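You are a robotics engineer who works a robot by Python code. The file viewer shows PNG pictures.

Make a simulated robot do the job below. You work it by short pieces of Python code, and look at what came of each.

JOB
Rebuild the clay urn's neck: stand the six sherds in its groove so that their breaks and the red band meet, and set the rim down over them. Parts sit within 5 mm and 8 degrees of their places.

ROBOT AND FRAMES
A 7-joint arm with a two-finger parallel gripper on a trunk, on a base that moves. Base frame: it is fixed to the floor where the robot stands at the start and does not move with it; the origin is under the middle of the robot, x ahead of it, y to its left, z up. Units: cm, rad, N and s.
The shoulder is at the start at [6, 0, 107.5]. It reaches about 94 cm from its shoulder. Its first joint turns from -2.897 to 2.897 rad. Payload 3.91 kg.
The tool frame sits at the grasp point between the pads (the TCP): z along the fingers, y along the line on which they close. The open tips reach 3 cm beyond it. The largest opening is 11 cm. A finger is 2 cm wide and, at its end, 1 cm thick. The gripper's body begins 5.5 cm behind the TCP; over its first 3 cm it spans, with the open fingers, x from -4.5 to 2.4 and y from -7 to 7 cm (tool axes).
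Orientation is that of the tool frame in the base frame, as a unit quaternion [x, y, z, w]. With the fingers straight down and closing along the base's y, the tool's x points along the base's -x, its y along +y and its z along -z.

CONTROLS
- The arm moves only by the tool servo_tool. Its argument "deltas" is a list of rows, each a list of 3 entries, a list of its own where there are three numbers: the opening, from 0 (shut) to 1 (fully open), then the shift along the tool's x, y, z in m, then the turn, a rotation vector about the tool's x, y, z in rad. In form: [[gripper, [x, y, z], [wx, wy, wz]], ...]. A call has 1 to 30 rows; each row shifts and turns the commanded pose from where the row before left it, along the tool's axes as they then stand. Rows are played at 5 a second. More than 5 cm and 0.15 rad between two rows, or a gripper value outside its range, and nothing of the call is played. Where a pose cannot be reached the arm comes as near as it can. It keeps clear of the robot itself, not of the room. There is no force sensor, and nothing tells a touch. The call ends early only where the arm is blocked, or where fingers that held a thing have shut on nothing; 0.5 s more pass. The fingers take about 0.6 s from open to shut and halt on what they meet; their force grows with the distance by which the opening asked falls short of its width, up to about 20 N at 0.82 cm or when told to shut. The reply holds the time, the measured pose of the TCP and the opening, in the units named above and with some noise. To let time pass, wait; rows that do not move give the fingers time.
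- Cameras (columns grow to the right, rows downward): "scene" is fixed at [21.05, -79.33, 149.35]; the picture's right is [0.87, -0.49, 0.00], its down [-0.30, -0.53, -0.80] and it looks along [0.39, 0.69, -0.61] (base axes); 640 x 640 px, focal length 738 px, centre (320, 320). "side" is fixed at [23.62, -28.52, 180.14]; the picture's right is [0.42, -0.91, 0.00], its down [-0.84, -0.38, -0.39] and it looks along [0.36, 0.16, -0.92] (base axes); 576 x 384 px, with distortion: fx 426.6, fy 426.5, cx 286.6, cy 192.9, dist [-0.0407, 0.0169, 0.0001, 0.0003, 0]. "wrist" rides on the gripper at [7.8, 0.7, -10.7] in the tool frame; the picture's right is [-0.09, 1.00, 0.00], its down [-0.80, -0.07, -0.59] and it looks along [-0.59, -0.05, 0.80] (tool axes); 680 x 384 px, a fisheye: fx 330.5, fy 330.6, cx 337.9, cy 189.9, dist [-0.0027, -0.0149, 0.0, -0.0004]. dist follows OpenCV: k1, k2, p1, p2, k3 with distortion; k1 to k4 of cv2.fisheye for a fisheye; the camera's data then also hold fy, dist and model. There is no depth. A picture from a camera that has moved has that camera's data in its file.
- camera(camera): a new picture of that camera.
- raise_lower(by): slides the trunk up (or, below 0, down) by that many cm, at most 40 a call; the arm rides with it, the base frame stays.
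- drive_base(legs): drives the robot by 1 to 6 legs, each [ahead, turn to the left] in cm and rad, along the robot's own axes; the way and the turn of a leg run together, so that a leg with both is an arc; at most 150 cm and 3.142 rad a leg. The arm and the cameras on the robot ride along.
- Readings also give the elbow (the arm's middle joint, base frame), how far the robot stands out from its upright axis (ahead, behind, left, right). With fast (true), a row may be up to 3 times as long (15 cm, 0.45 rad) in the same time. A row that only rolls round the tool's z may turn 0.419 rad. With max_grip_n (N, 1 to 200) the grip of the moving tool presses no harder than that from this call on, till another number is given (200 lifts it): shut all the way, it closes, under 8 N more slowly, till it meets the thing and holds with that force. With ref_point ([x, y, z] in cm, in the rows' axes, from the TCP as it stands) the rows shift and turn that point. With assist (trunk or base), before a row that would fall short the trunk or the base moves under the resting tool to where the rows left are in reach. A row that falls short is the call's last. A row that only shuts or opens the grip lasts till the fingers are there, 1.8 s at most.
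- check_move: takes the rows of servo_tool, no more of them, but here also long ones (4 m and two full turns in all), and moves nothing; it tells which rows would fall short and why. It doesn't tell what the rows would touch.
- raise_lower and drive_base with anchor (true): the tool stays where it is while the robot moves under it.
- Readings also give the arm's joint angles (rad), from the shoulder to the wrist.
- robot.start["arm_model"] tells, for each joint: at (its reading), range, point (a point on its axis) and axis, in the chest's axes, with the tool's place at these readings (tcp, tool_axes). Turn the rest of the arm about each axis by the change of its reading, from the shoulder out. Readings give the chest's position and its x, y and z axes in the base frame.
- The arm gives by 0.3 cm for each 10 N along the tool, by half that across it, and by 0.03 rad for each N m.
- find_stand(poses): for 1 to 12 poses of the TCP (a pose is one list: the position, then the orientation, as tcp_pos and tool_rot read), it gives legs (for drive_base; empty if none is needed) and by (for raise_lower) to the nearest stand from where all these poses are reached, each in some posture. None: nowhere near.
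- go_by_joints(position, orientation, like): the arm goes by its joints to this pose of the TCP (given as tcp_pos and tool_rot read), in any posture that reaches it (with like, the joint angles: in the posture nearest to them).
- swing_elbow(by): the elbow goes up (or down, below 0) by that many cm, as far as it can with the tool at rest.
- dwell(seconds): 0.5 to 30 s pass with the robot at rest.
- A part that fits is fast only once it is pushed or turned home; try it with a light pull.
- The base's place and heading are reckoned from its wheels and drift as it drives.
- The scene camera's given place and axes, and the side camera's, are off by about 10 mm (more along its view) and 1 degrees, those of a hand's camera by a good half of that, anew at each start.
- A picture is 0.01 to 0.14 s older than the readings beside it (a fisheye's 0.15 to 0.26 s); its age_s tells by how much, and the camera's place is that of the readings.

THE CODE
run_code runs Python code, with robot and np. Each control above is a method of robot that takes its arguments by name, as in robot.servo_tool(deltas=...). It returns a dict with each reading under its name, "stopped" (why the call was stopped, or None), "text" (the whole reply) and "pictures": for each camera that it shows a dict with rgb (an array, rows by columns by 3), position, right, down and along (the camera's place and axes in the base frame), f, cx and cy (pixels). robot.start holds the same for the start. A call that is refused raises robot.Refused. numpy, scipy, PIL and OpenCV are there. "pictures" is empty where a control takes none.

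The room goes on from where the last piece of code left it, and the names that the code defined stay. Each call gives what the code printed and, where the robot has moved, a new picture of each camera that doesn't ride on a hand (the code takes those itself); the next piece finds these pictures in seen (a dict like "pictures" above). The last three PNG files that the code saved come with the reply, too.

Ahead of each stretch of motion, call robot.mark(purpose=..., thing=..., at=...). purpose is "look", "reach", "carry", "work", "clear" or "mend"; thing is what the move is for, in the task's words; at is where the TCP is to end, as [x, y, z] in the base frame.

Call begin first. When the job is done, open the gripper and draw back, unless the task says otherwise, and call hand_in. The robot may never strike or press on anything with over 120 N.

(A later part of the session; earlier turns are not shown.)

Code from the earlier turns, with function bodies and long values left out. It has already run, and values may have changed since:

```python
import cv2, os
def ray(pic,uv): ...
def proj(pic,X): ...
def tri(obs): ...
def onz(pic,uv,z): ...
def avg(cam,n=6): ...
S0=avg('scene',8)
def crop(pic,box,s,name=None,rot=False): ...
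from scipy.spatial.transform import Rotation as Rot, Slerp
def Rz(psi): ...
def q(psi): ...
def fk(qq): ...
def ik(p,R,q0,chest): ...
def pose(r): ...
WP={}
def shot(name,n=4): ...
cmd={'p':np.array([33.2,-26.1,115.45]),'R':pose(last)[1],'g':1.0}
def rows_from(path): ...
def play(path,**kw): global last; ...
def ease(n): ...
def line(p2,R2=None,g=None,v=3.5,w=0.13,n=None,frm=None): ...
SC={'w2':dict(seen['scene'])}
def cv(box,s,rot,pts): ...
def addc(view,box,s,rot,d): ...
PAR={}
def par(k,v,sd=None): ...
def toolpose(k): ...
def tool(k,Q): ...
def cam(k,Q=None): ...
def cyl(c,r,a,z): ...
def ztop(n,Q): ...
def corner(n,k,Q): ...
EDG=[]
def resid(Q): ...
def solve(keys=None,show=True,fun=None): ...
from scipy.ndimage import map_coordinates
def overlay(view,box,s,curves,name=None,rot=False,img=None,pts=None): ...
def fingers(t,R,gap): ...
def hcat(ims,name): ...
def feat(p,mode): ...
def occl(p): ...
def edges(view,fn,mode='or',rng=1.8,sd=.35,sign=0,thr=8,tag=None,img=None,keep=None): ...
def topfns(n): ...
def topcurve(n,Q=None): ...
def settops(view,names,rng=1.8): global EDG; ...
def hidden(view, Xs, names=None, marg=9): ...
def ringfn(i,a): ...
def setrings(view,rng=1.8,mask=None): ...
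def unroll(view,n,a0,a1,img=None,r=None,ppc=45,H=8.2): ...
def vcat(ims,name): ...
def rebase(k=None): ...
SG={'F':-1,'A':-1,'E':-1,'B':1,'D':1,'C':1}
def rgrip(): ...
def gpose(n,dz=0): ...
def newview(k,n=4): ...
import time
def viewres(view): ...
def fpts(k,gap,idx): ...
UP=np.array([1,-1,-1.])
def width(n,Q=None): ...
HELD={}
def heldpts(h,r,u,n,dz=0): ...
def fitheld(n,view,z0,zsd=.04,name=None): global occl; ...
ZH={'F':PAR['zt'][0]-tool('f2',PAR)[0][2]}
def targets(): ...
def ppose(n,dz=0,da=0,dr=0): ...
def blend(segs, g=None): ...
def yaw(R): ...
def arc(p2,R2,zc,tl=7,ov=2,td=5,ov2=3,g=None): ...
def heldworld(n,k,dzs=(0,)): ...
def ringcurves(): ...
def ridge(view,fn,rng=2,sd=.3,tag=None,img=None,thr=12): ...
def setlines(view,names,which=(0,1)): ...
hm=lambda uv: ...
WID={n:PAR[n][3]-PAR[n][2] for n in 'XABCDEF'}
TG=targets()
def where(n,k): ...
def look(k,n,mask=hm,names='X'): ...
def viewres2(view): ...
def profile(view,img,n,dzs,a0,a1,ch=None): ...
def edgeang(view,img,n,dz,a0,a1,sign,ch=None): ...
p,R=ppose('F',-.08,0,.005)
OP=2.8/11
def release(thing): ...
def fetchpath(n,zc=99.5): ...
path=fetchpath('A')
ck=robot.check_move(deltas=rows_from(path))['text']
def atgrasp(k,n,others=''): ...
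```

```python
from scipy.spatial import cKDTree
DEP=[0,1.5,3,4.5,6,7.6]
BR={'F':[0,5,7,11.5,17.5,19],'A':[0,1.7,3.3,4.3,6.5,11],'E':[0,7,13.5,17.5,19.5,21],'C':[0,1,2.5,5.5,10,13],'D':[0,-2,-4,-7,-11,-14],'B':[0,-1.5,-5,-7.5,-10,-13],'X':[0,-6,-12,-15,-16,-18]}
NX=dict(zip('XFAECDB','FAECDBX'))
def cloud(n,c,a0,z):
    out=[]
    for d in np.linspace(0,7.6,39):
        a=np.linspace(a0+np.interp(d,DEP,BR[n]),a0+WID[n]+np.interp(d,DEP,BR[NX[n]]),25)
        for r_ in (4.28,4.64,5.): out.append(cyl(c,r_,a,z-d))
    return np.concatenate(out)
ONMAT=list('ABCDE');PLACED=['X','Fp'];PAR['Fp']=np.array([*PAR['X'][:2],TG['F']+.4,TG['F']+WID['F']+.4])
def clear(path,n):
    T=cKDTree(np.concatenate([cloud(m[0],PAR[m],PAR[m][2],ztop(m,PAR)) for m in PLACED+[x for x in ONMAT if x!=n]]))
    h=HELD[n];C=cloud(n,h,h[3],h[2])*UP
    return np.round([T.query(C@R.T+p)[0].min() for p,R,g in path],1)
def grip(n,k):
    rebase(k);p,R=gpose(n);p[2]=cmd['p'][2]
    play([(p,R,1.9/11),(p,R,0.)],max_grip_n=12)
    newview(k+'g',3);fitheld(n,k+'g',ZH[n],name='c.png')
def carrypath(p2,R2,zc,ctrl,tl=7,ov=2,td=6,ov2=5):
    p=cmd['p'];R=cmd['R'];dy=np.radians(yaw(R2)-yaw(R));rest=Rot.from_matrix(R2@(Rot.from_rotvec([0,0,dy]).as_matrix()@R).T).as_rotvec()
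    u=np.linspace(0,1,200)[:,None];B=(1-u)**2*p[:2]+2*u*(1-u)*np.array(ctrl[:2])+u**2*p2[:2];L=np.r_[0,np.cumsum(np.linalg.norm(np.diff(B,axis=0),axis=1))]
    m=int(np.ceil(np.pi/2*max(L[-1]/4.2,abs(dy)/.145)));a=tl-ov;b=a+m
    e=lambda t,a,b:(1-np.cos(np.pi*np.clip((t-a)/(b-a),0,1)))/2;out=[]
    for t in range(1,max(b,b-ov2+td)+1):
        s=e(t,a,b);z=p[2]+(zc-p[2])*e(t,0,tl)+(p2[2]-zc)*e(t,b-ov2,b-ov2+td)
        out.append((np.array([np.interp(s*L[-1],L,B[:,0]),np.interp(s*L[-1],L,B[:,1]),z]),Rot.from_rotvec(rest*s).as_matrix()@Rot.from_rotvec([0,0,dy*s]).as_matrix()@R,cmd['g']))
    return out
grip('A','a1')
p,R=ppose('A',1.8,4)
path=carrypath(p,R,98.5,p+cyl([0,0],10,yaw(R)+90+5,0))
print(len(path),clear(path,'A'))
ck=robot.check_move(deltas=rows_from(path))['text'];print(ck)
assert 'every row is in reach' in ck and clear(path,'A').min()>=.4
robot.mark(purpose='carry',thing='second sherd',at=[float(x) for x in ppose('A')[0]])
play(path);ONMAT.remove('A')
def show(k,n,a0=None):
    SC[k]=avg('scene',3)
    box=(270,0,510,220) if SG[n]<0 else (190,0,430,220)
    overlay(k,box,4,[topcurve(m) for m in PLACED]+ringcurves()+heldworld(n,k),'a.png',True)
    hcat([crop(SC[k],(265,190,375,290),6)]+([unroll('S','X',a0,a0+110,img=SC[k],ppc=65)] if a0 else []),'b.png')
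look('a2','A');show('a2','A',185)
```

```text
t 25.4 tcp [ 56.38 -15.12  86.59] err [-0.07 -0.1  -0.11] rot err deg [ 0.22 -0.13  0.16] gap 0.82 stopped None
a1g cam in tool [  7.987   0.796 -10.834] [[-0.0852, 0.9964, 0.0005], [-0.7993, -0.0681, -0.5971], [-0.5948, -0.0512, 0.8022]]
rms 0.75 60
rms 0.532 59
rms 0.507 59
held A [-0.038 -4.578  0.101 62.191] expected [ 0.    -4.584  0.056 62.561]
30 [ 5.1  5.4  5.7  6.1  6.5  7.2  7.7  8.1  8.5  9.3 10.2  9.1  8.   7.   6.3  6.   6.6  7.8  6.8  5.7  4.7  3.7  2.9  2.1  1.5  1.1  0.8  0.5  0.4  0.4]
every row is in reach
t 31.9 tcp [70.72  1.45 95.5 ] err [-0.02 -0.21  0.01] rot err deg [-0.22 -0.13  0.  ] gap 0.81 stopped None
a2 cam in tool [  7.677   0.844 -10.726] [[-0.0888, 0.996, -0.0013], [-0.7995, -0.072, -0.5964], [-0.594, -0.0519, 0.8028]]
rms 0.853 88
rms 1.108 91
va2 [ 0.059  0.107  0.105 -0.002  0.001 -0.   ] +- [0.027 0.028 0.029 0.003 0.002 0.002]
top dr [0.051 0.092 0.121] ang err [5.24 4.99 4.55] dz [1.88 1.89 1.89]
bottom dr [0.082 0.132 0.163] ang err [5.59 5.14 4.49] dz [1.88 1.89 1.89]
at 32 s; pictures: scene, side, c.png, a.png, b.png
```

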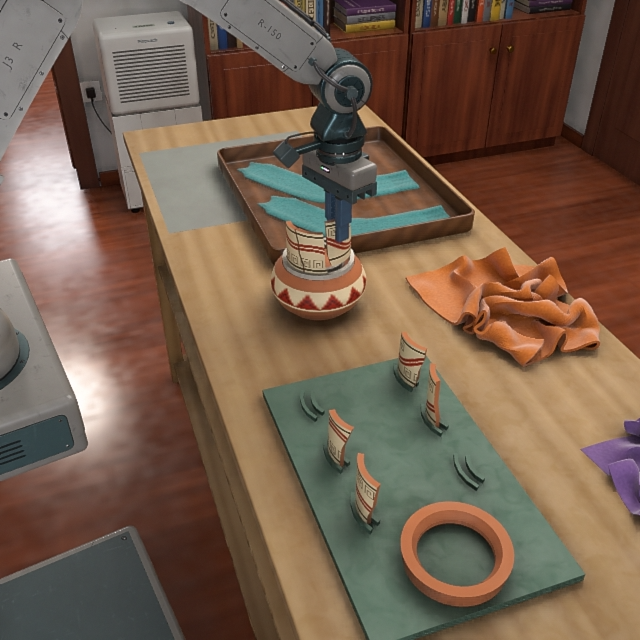

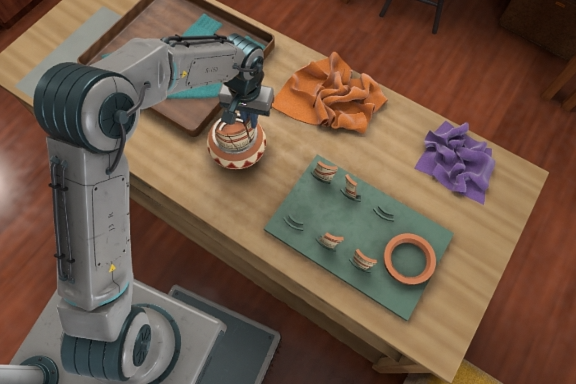

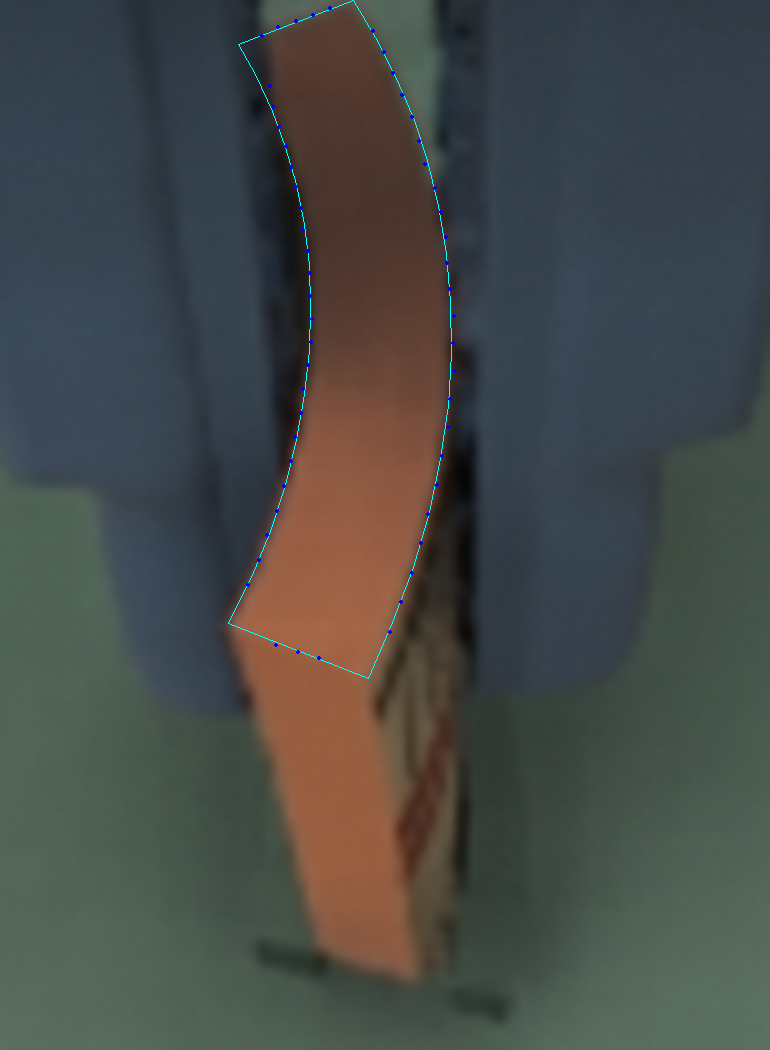

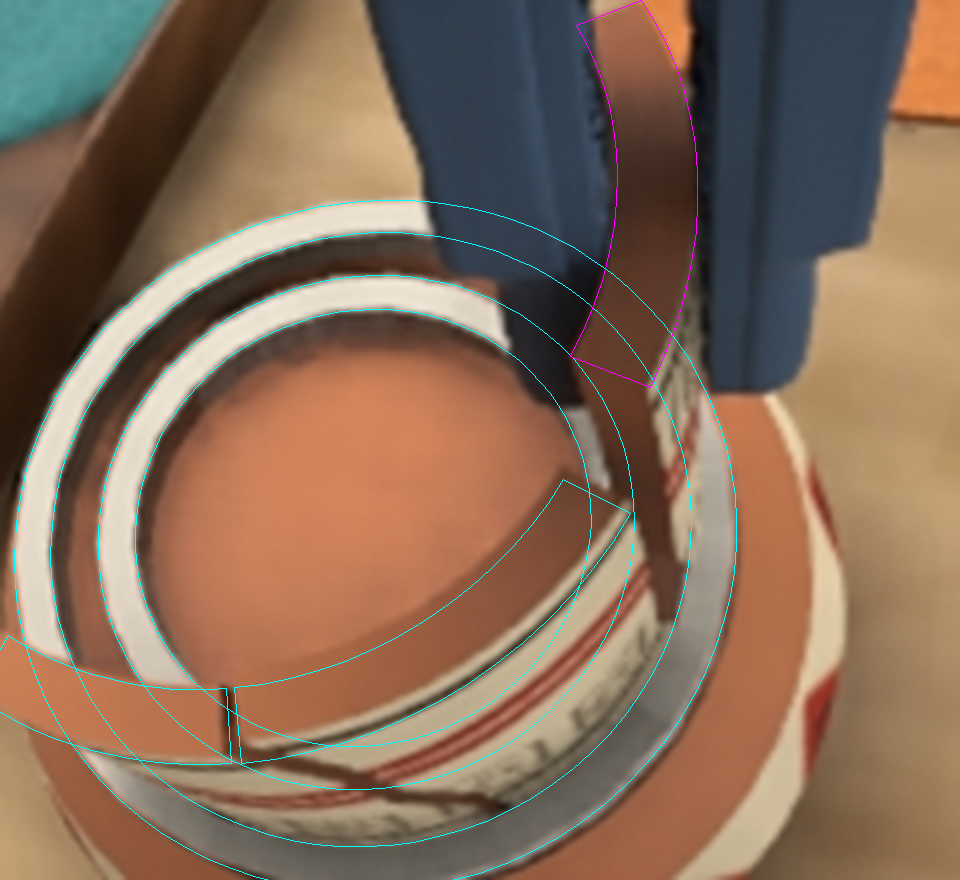

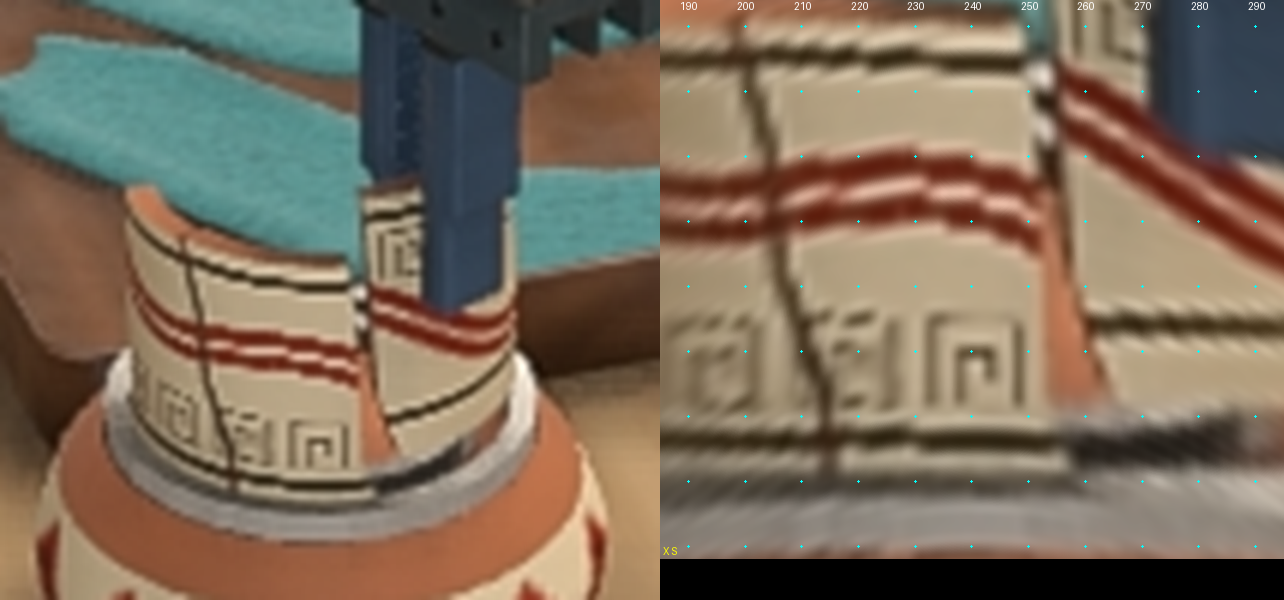

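```python
for rng in (5,2.5):
    settops('a2',['Fp'],rng);solve(['Fp'],fun=viewres2('a2'))
settops('a2',['Fp','X'],2)
settops('a1','ADE',2);setlines('a1','DE')
t0=time.time()
solve(show=['mount','R','zt','zu','X','Fp','va1','va2','vf4','vf5','vf6','gr','gz']);print(time.time()-t0)
WID={n:PAR[n][3]-PAR[n][2] for n in 'XABCDEF'};print(WID,sum(WID.values()))
TG=targets();print(TG)
ZH['A']=PAR['zt'][0]-tool('a1',PAR)[0][2];fitheld('A','a1g',ZH['A'])
def bottomcorner(n,pts,box=(290,70,400,220),s=7):
    c=cam('T');uv=np.array(list(cv(box,s,True,dict(enumerate(pts))).values()));d=ray(c,uv);Xb=(c['position']+d*((7.6-HELD[n][2]-c['position'][2])/d[:,2:]))*UP-[*HELD[n][:2],0]
    print('bottom corner r',np.hypot(Xb[:,0],Xb[:,1]),np.degrees(np.arctan2(Xb[:,1],Xb[:,0]))-HELD[n][3])
bottomcorner('A',[(322,955),(420,983)])
where('A','a2')
def placed(n):
    U=PAR['X'];X=cyl(PAR[n+'p'],PAR['R'].mean(),np.linspace(*PAR[n+'p'][2:4],3),0)
    print(n,'dr',(np.hypot(X[:,0]-U[0],X[:,1]-U[1])-PAR['R'].mean()).round(3),'ang err',((np.degrees(np.arctan2(X[:,1]-U[1],X[:,0]-U[0]))-TG[n]-WID[n]*np.array([0,.5,1])+180)%360-180).round(2))
placed('F')
overlay('a2',(310,0,520,180),6,ringcurves()+[topcurve('Fp'),topcurve('X')],'a.png',True,pts=np.concatenate([e[2] for e in EDG if e[0]=='a2']))
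```

```text
rms 1.103 107
Fp [ 70.122   6.225 194.961 248.039] +- [0.051 0.04  0.664 0.807]
rms 1.089 114
Fp [ 70.181   6.191 194.437 247.031] +- [0.012 0.016 0.252 0.245]
rms 0.655 2293
mount [-0.807 -0.548  0.863 -0.002 -0.009 -0.005] +- [0.029 0.024 0.11  0.001 0.001 0.002]
R [4.979 4.26 ] +- [0.015 0.014]
zt [86.77] +- [0.112]
zu [93.732] +- [0.116]
X [ 69.929   6.118 162.668 195.029] +- [0.042 0.036 0.263 0.244]
gr [3.557 4.186 5.029 5.688] +- [0.006 0.007 0.009 0.009]
gz [86.951 86.965] +- [0.114 0.114]
vf4 [-0.005 -0.014 -0.02  -0.003  0.002 -0.001] +- [0.031 0.033 0.036 0.002 0.002 0.002]
vf5 [ 0.102 -0.001 -0.021 -0.001  0.002 -0.   ] +- [0.031 0.031 0.035 0.002 0.002 0.002]
vf6 [-0.022  0.01   0.092 -0.001 -0.001  0.   ] +- [0.03  0.031 0.037 0.002 0.001 0.002]
va1 [ 0.052 -0.112 -0.034  0.     0.001 -0.003] +- [0.034 0.041 0.034 0.001 0.002 0.002]
Fp [ 70.104   6.128 194.429 247.339] +- [0.043 0.04  0.306 0.312]
va2 [-0.006  0.04   0.077  0.001 -0.     0.001] +- [0.031 0.037 0.038 0.002 0.001 0.002]
31.17446208000183
{'X': np.float64(32.360618754014325), 'A': np.float64(50.367362504661344), 'B': np.float64(51.56939169586411), 'C': np.float64(65.43916274394496), 'D': np.float64(61.45425387724086), 'E': np.float64(43.38729134693742), 'F': np.float64(51.39564415878979)} 355.9737250814528
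{'F': np.float64(195.6037623131263), 'A': np.float64(247.57458860313713), 'E': np.float64(298.5171332390195), 'C': np.float64(342.47960671717794), 'D': np.float64(408.49395159234393), 'B': np.float64(470.5233876008058)}
rms 0.826 60
rms 0.728 60
rms 0.514 59
held A [-0.023 -4.57   0.119 62.105] expected [ 0.    -4.56   0.082 62.516]
bottom corner r [4.07884326 4.87519961] [11.95674199 11.05249491]
top dr [0.078 0.1   0.105] ang err [5.61 5.19 4.7 ] dz [1.93 1.94 1.94]
bottom dr [0.085 0.12  0.134] ang err [6.   5.51 4.88] dz [1.93 1.94 1.94]
F dr [-0.172 -0.138 -0.074] ang err [-0.75  0.94  2.32]
at 32 s; pictures: a.png
```

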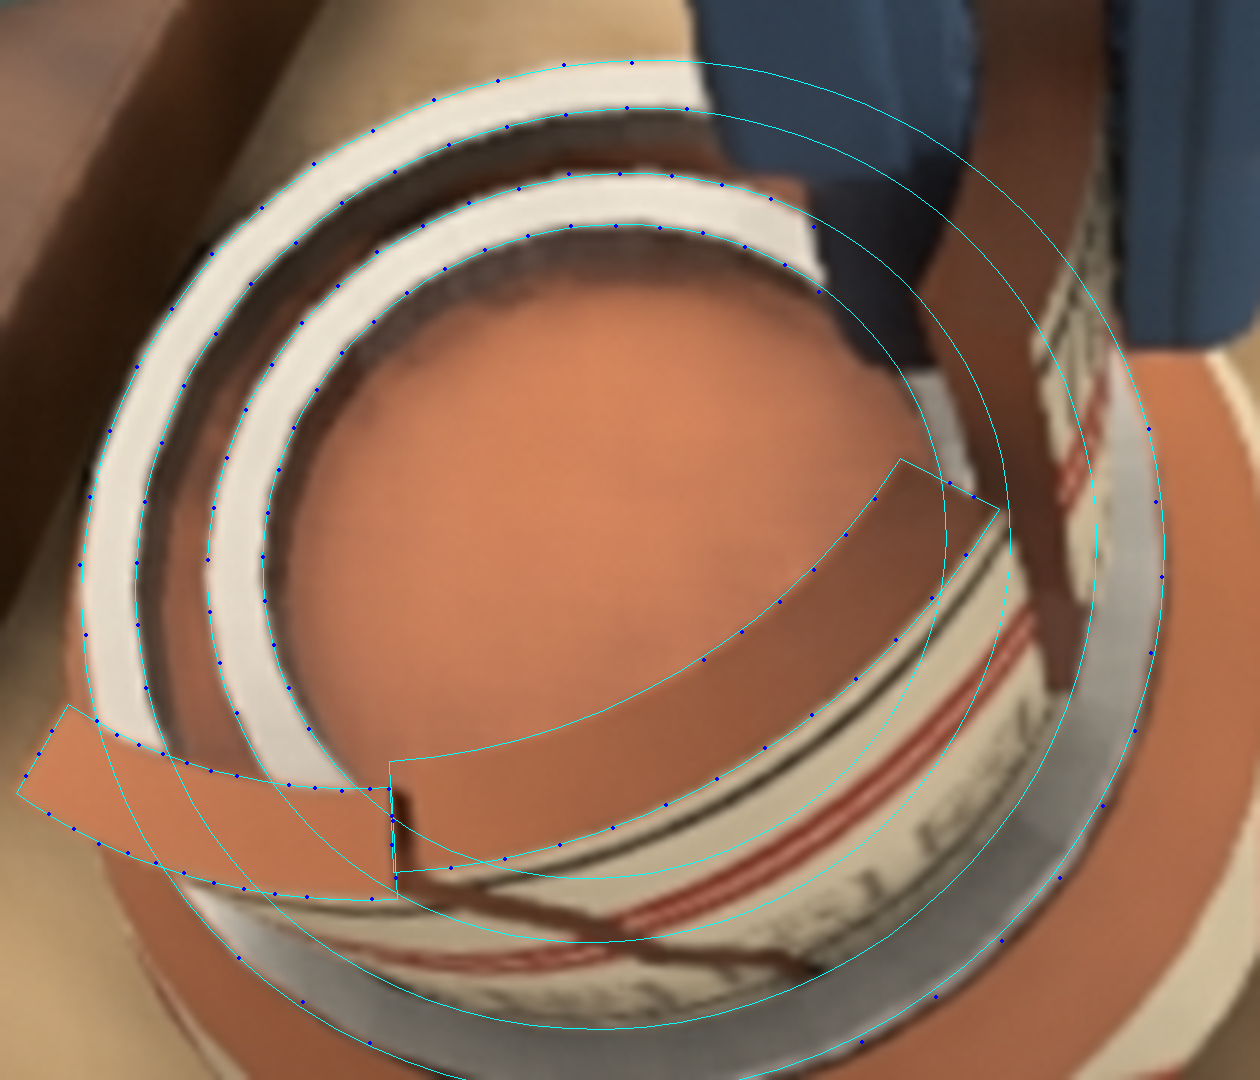

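```python
def heldwire(n):
    h=HELD[n];Ro,Ri=PAR['R'];out=[]
    d=np.linspace(0,7.6,30);aL=h[3]+np.interp(d,DEP,BR[n]);aR=h[3]+WID[n]+np.interp(d,DEP,BR[NX[n]])
    an=aL if SG[n]<0 else aR
    for r_ in (Ro,Ri): out.append(cyl(h,r_,an,h[2]-d)*UP)
    for dd in (.5,6.35,7.6): out.append((cyl(h,Ro,np.linspace(np.interp(dd,d,aL),np.interp(dd,d,aR),30),h[2]-dd)*UP,(255,255,0)))
    return out
def bright(p,g=1.6):
    q=dict(p);q['rgb']=np.clip(p['rgbf']*g,0,255).astype(np.uint8);return q
hcat([overlay('T',(315,65,375,165),8,heldwire('A'),None,True,img=bright(WP[k])) for k in ('a1','a1g','a2')],'a.png')
hcat([crop(bright(WP[k]),(315,65,375,165),8,None,True) for k in ('a1','a1g','a2')],'b.png')
fitheld('F','f3',ZH['F'])
hcat([overlay('T',(315,65,375,165),8,heldwire('F'),None,True,img=bright(WP[k],1.2)) for k in ('f2','f3','f4')],'c.png')
```

```text
rms 0.928 61
rms 0.738 60
rms 0.689 60
held F [ 0.111 -4.603 -0.254 59.585] expected [ 0.    -4.56  -0.326 59.412]
at 32 s; pictures: a.png, b.png, c.png
```

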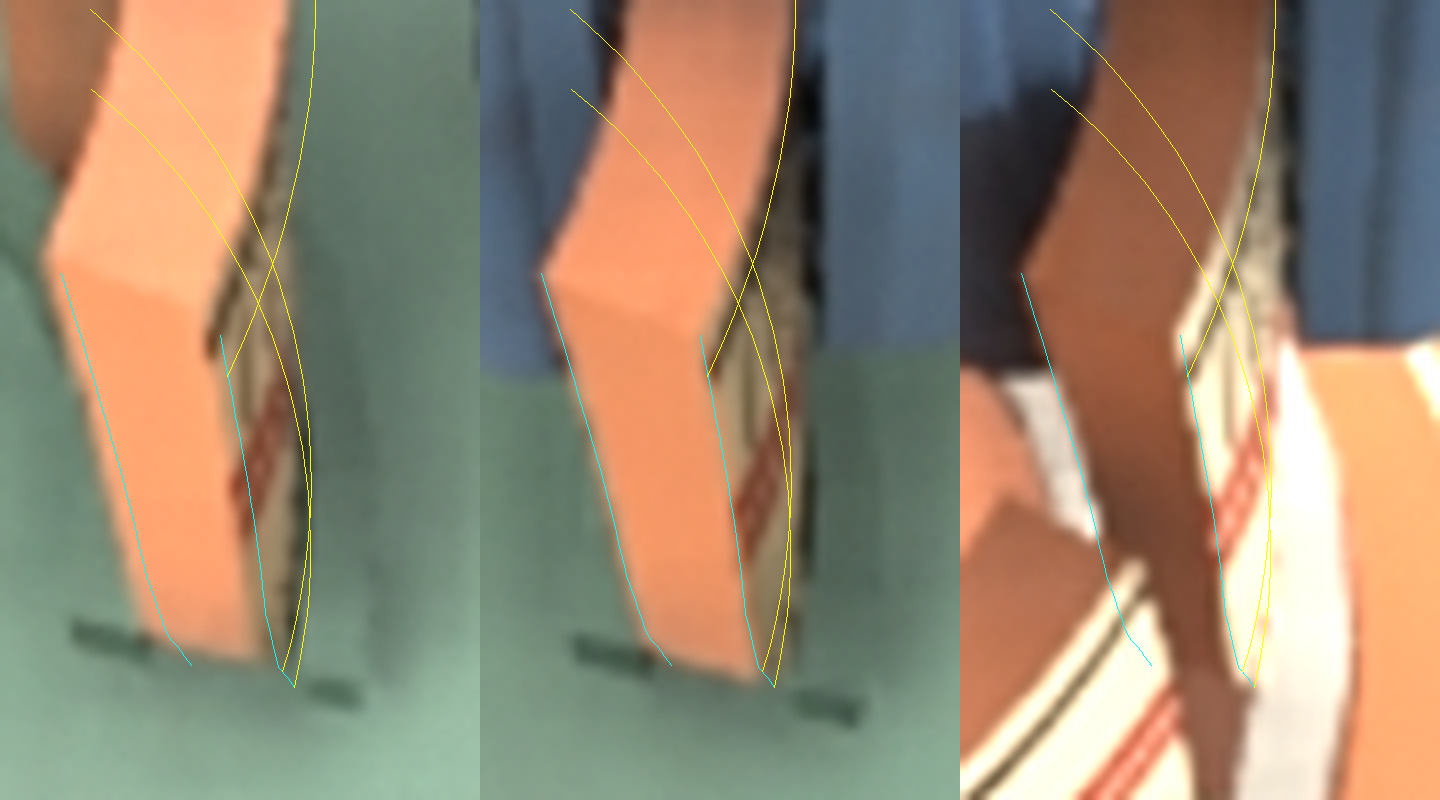

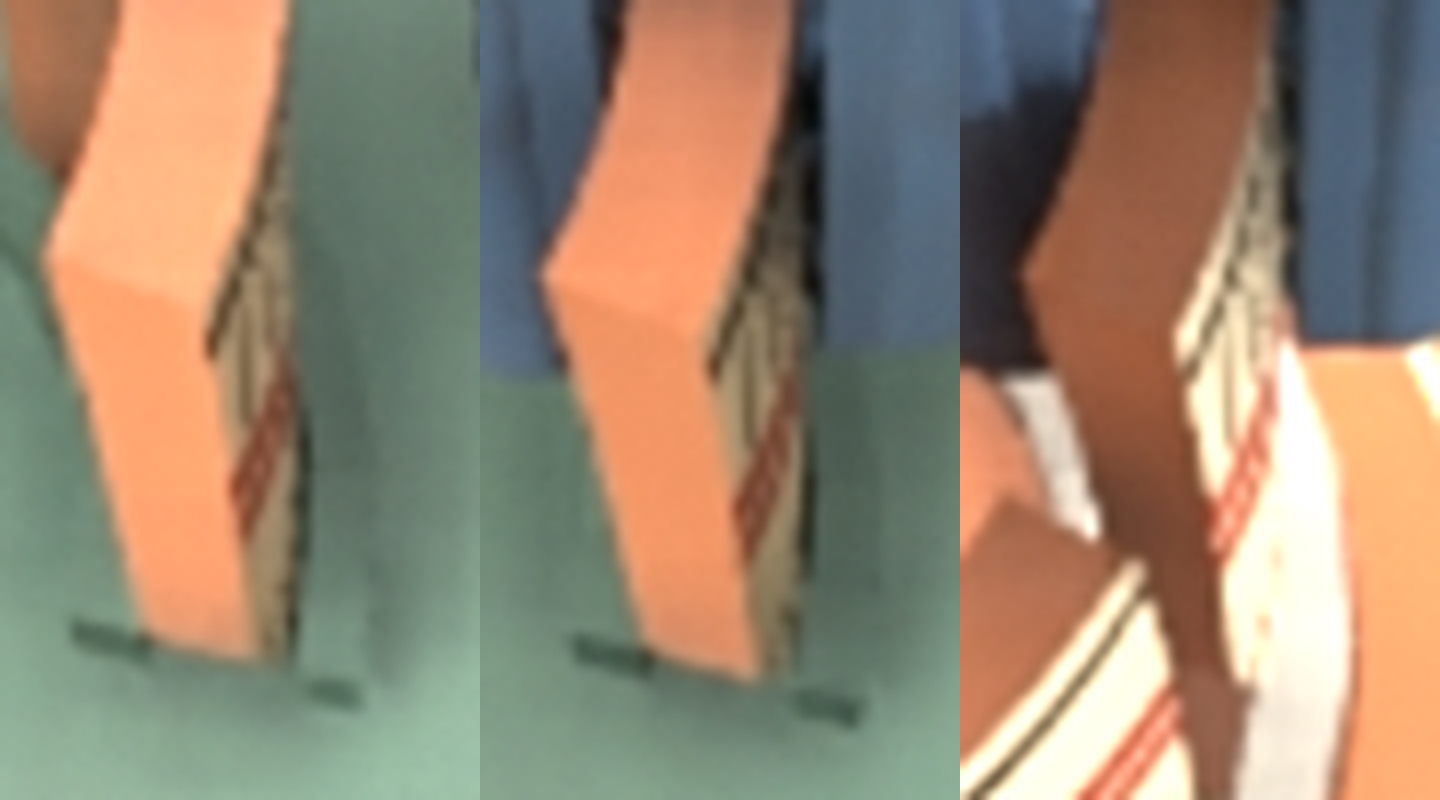

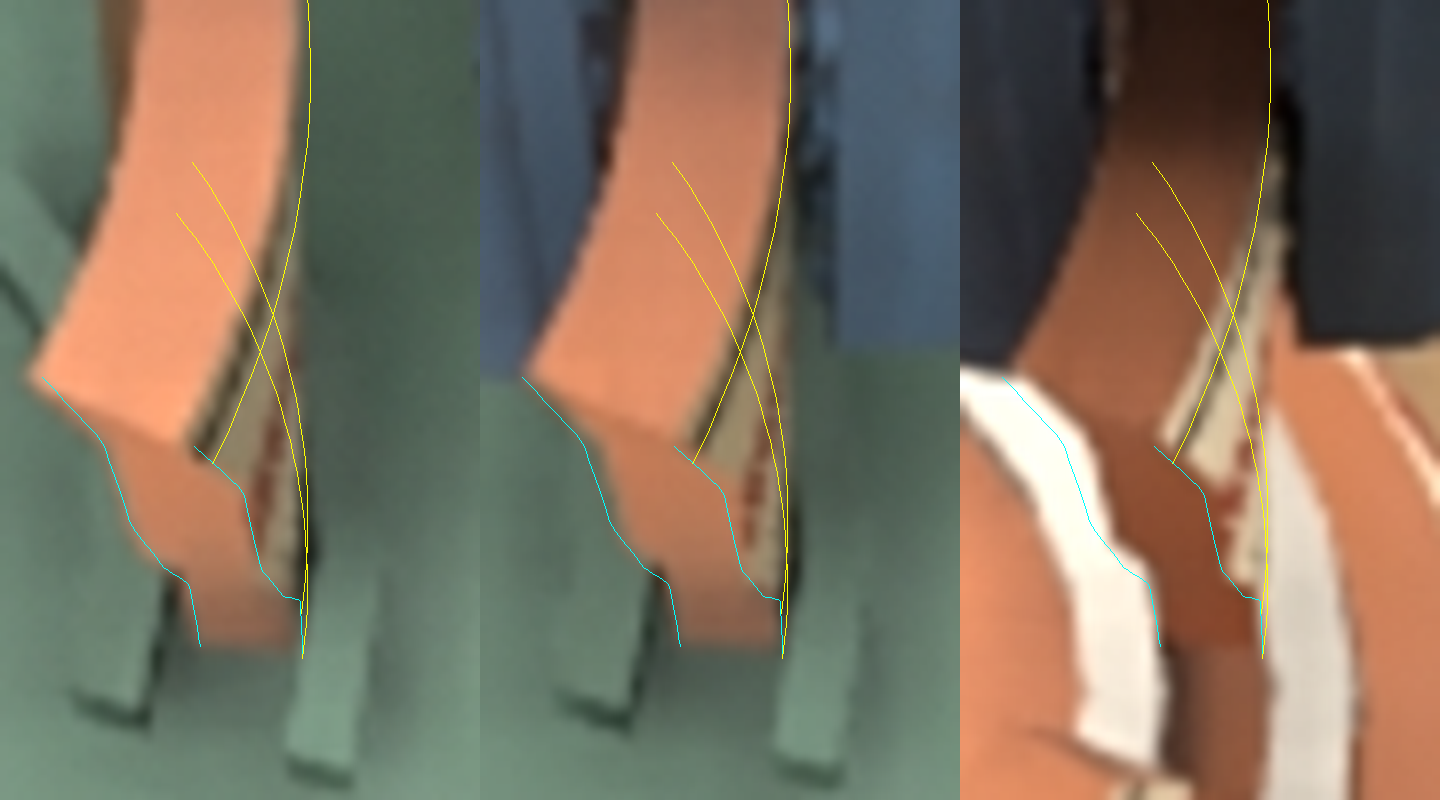

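```python
rebase('a2');p,R=ppose('A',1.15,2.4,0)
play(line(p,R,n=3))
def look(k,n,mask=None,tops=('X',)):
    newview(k,3)
    mask=mask or (hm if SG[n]<0 else (lambda uv:~((uv[:,0]>318)&(uv[:,0]<365)&(uv[:,1]>70))))
    for rng in (3.5,2):
        setrings(k,rng,mask);setlines(k,'X',(0,))
        if rng==2 and tops: settops(k,tops,2)
        solve(['v'+k],fun=viewres2(k),show=rng==2)
    where(n,k)
look('a3','A');show('a3','A',185)
```

```text
t 32.9 tcp [70.45  1.55 94.73] err [-0.08 -0.04 -0.03] rot err deg [-0.   -0.    0.16] gap 0.81 stopped None
a3 cam in tool [  7.611   0.74  -10.76 ] [[-0.0878, 0.9962, -0.0009], [-0.8019, -0.0712, -0.5932], [-0.591, -0.0512, 0.8051]]
rms 0.926 89
rms 1.034 116
va3 [ 0.023  0.064 -0.098  0.     0.001  0.001] +- [0.011 0.014 0.019 0.001 0.001 0.002]
top dr [-0.004 -0.008 -0.009] ang err [2.48 2.58 2.69] dz [1.   1.   0.99]
bottom dr [-0.006 -0.016 -0.021] ang err [2.29 2.42 2.59] dz [1.   1.   0.99]
at 33 s; pictures: scene, side, a.png, b.png
```

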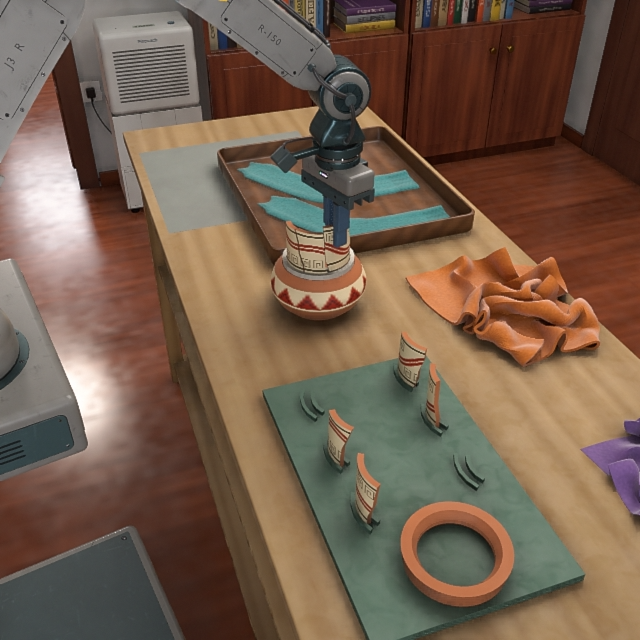

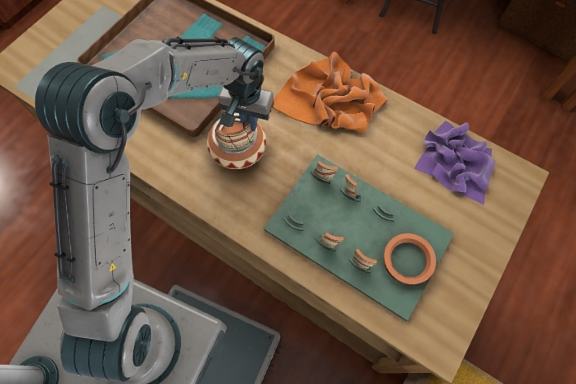

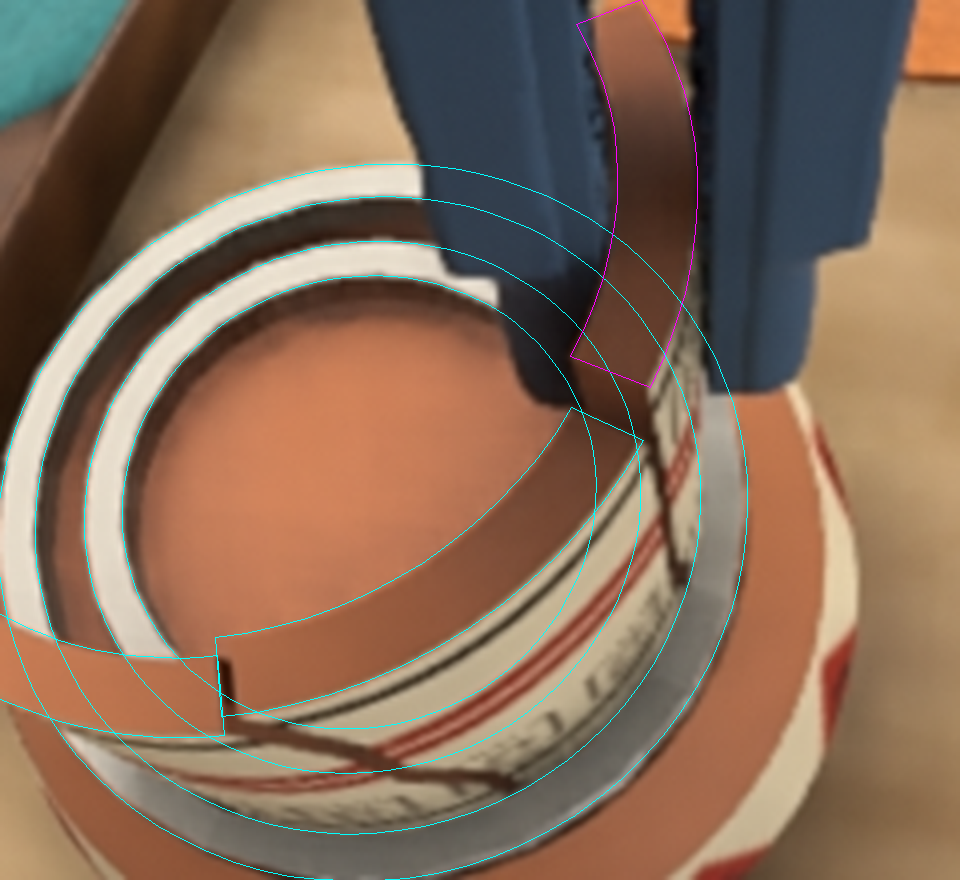

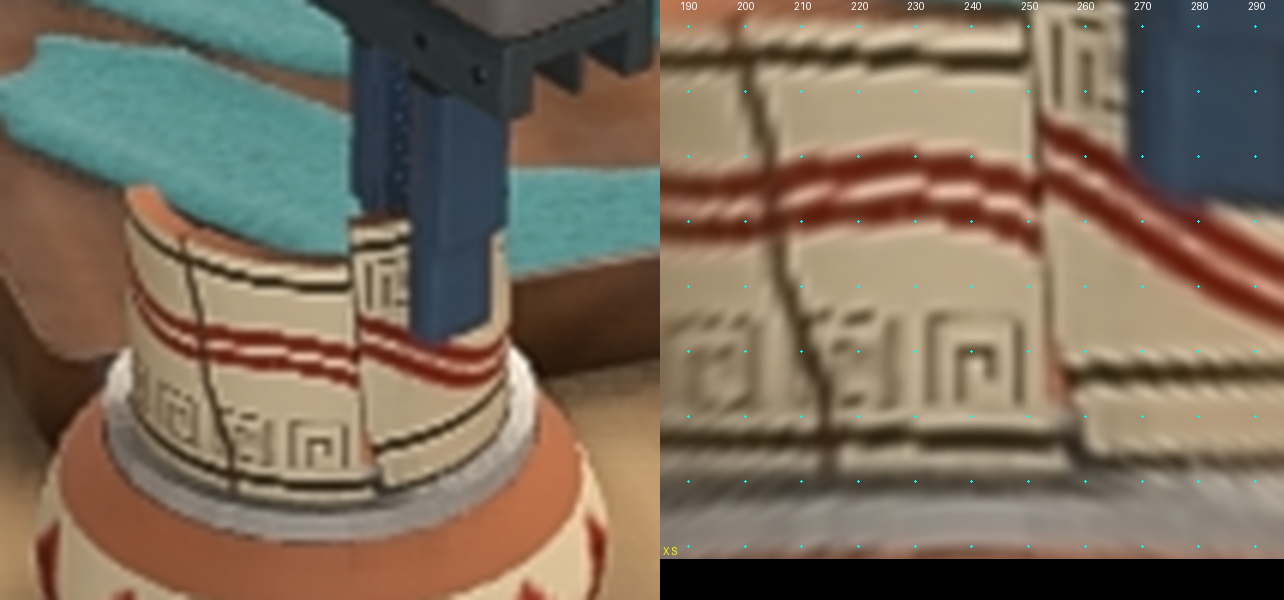

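```python
def seat(n,k,da0,da1,dr=.02,dz=-.1):
    rebase(k);p0,R0=ppose(n,dz,da0,dr);p1,R1=ppose(n,dz,da1,dr);d=p0-cmd['p']
    play(blend([(0,2,[d[0],d[1],0],Rot.from_matrix(R0@cmd['R'].T).as_rotvec()),(0,4,[0,0,d[2]],None),(2,5,p1-p0,Rot.from_matrix(R1@R0.T).as_rotvec())]))
seat('A','a3',2.4,.6)
look('a4','A');show('a4','A',185)
def refit(n,k,rng=(3,2)):
    m=n+'p'
    for r_ in rng:
        settops(k,[m],r_);f=viewres2(k)
        solve([m],show=False,fun=lambda Q:np.r_[f(Q),np.repeat((Q[m][3]-Q[m][2]-WID[n])/.05,10)])
    placed(n);EDG[:]=[e for e in EDG if e[5][1]!=m]
PAR['Fp'][2]=PAR['Fp'][3]-WID['F'];refit('F','a3');refit('F','a4')
```

```text
t 34.1 tcp [70.12  1.64 93.62] err [-0.27  0.09  0.11] rot err deg [-0.11 -0.12  0.12] gap 0.81 stopped None
a4 cam in tool [  7.431   0.825 -10.906] [[-0.0875, 0.9962, -0.0023], [-0.8026, -0.0719, -0.5922], [-0.5901, -0.05, 0.8058]]
rms 1.195 82
rms 1.156 107
va4 [ 0.073 -0.047 -0.075 -0.003  0.001 -0.003] +- [0.015 0.017 0.023 0.002 0.001 0.003]
top dr [-0.042 -0.068 -0.078] ang err [-0.32  0.05  0.53] dz [-0.03 -0.02 -0.03]
bottom dr [-0.019 -0.042 -0.054] ang err [-0.18  0.06  0.39] dz [-0.03 -0.02 -0.03]
rms 1.028 151
rms 1.029 151
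F dr [-0.163 -0.133 -0.076] ang err [0.92 1.78 2.37]
rms 1.07 137
rms 1.105 117
F dr [ 0.038  0.011 -0.018] ang err [136.62 136.48 136.5 ]
at 34 s; pictures: scene, side, a.png, b.png
```

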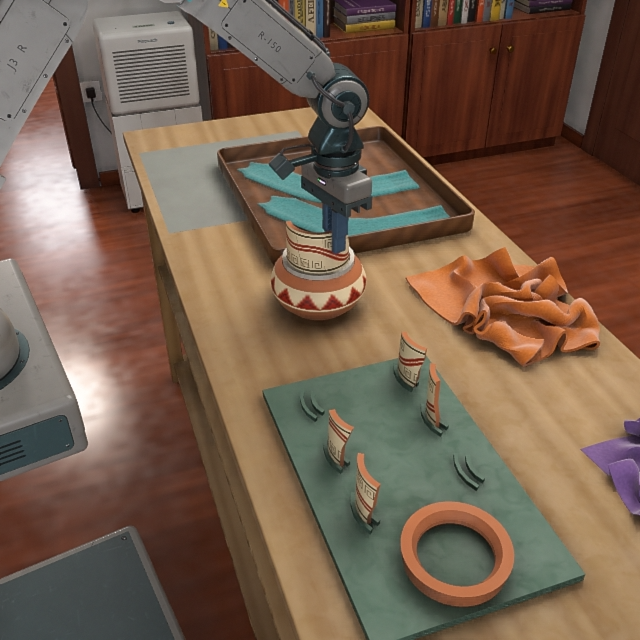

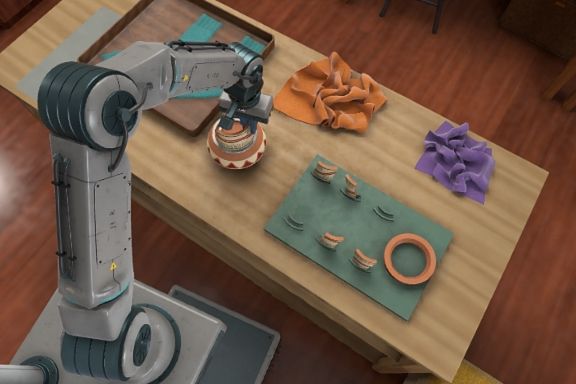

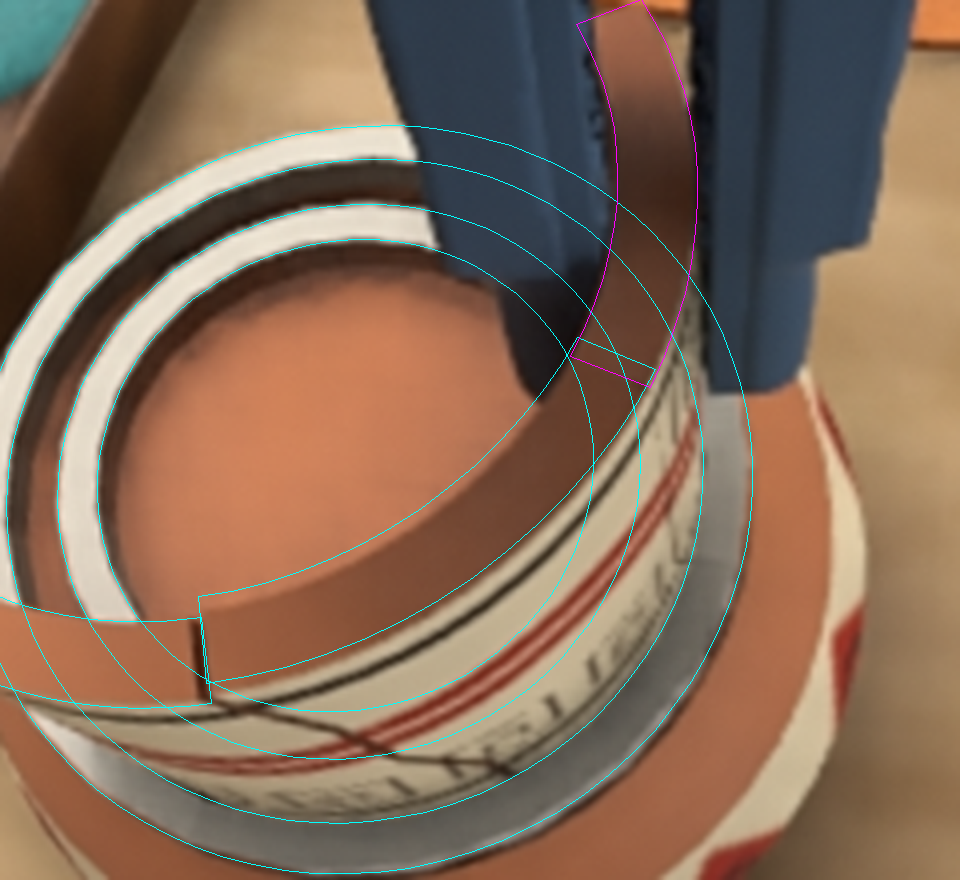

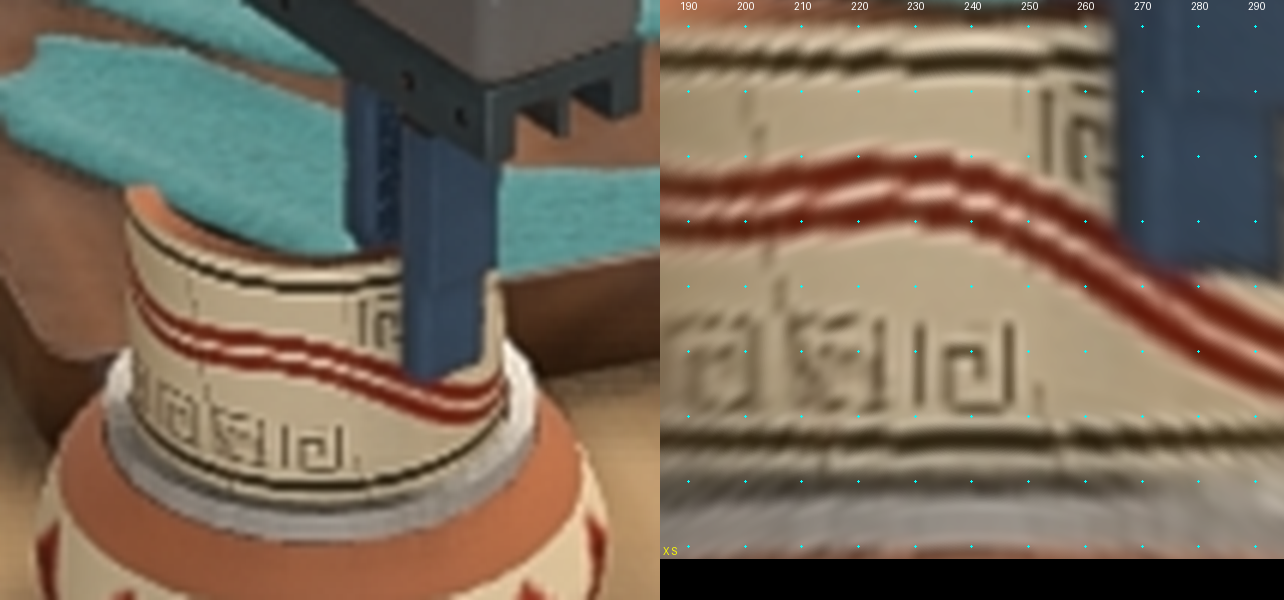

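```python
def nominal(n,da=0): PAR[n+'p']=np.array([*PAR['X'][:2],TG[n]+da,TG[n]+WID[n]+da])
nominal('F');nominal('A');PLACED.append('Ap')
def urnshift(img):
    a=S0['rgbf'][286:316,280:360].mean(2).astype(np.float32);b=img['rgbf'][286:316,280:360].mean(2).astype(np.float32)
    cc,M=cv2.findTransformECC(a,b,np.eye(2,3,dtype=np.float32),cv2.MOTION_TRANSLATION);print('urn shift px',M[:,2].round(2),round(cc,3))
urnshift(SC['f6']);urnshift(SC['a4'])
release('second sherd')
path=fetchpath('E')
ck=robot.check_move(deltas=rows_from(path[:30]))['text'];print(len(path),ck)
print([ (x[0].round(1).tolist(),round(yaw(x[1]))) for x in path[-9:]])
assert 'every row is in reach' in ck
```

```text
urn shift px [-0.  0.] 0.999
urn shift px [0.02 0.07] 0.998
t 34.7 tcp [70.15  1.59 93.62] err [-0.24  0.04  0.11] rot err deg [-0.11 -0.12  0.12] gap 2.81 stopped None
30 every row is in reach
[([69.3, -23.4, 99.1], 79), ([69.3, -24.3, 98.0], 75), ([69.2, -25.0, 96.3], 72), ([69.2, -25.4, 94.2], 71), ([69.2, -25.6, 92.0], 70), ([69.2, -25.6, 89.9], 70), ([69.2, -25.6, 88.2], 70), ([69.2, -25.6, 87.1], 70), ([69.2, -25.6, 86.7], 70)]
at 35 s; pictures: scene, side
```

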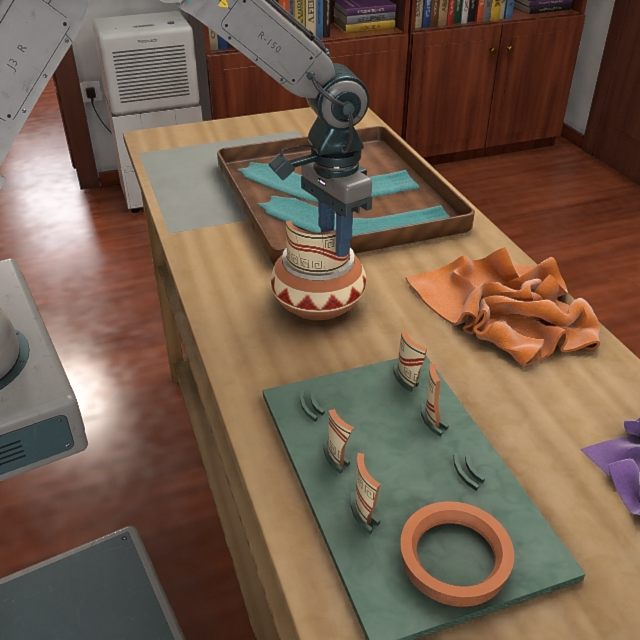

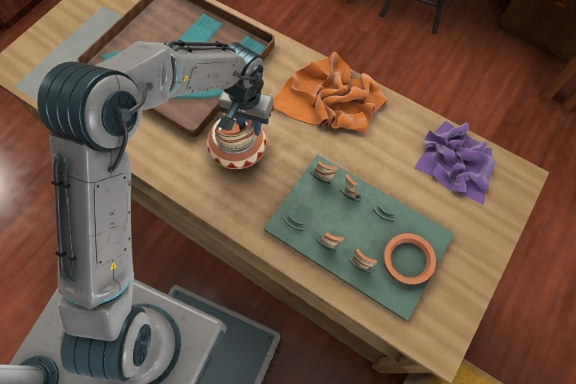

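```python
robot.mark(purpose='reach',thing='third sherd',at=[float(x) for x in path[-1][0]])
play(path)
atgrasp('e1','E','BC')
SC['e1']=avg('scene',3);urnshift(SC['e1'])
hcat([crop(SC['e1'],(265,200,365,290),7),unroll('S','X',185,310,img=SC['e1'],ppc=60)],'b.png')
```

```text
t 41.1 tcp [ 69.1  -25.69  86.91] err [-0.11 -0.13  0.24] rot err deg [-0.   -0.    0.21] gap 2.81 stopped None
e1 cam in tool [  7.967   0.757 -10.63 ] [[-0.0898, 0.996, 0.0013], [-0.8008, -0.0715, -0.5946], [-0.5921, -0.0543, 0.8041]]
rms 2.306 36
rms 2.382 36
rms 1.071 32
ve1 [-0.062 -0.102  0.019 -0.     0.    -0.001] +- [0.011 0.024 0.037 0.002 0.002 0.002]
grasp point in tool frame [0.175 0.113 0.076] yaw err 0.11
urn shift px [0.02 0.05] 0.998
at 41 s; pictures: scene, side, a.png, b.png
```

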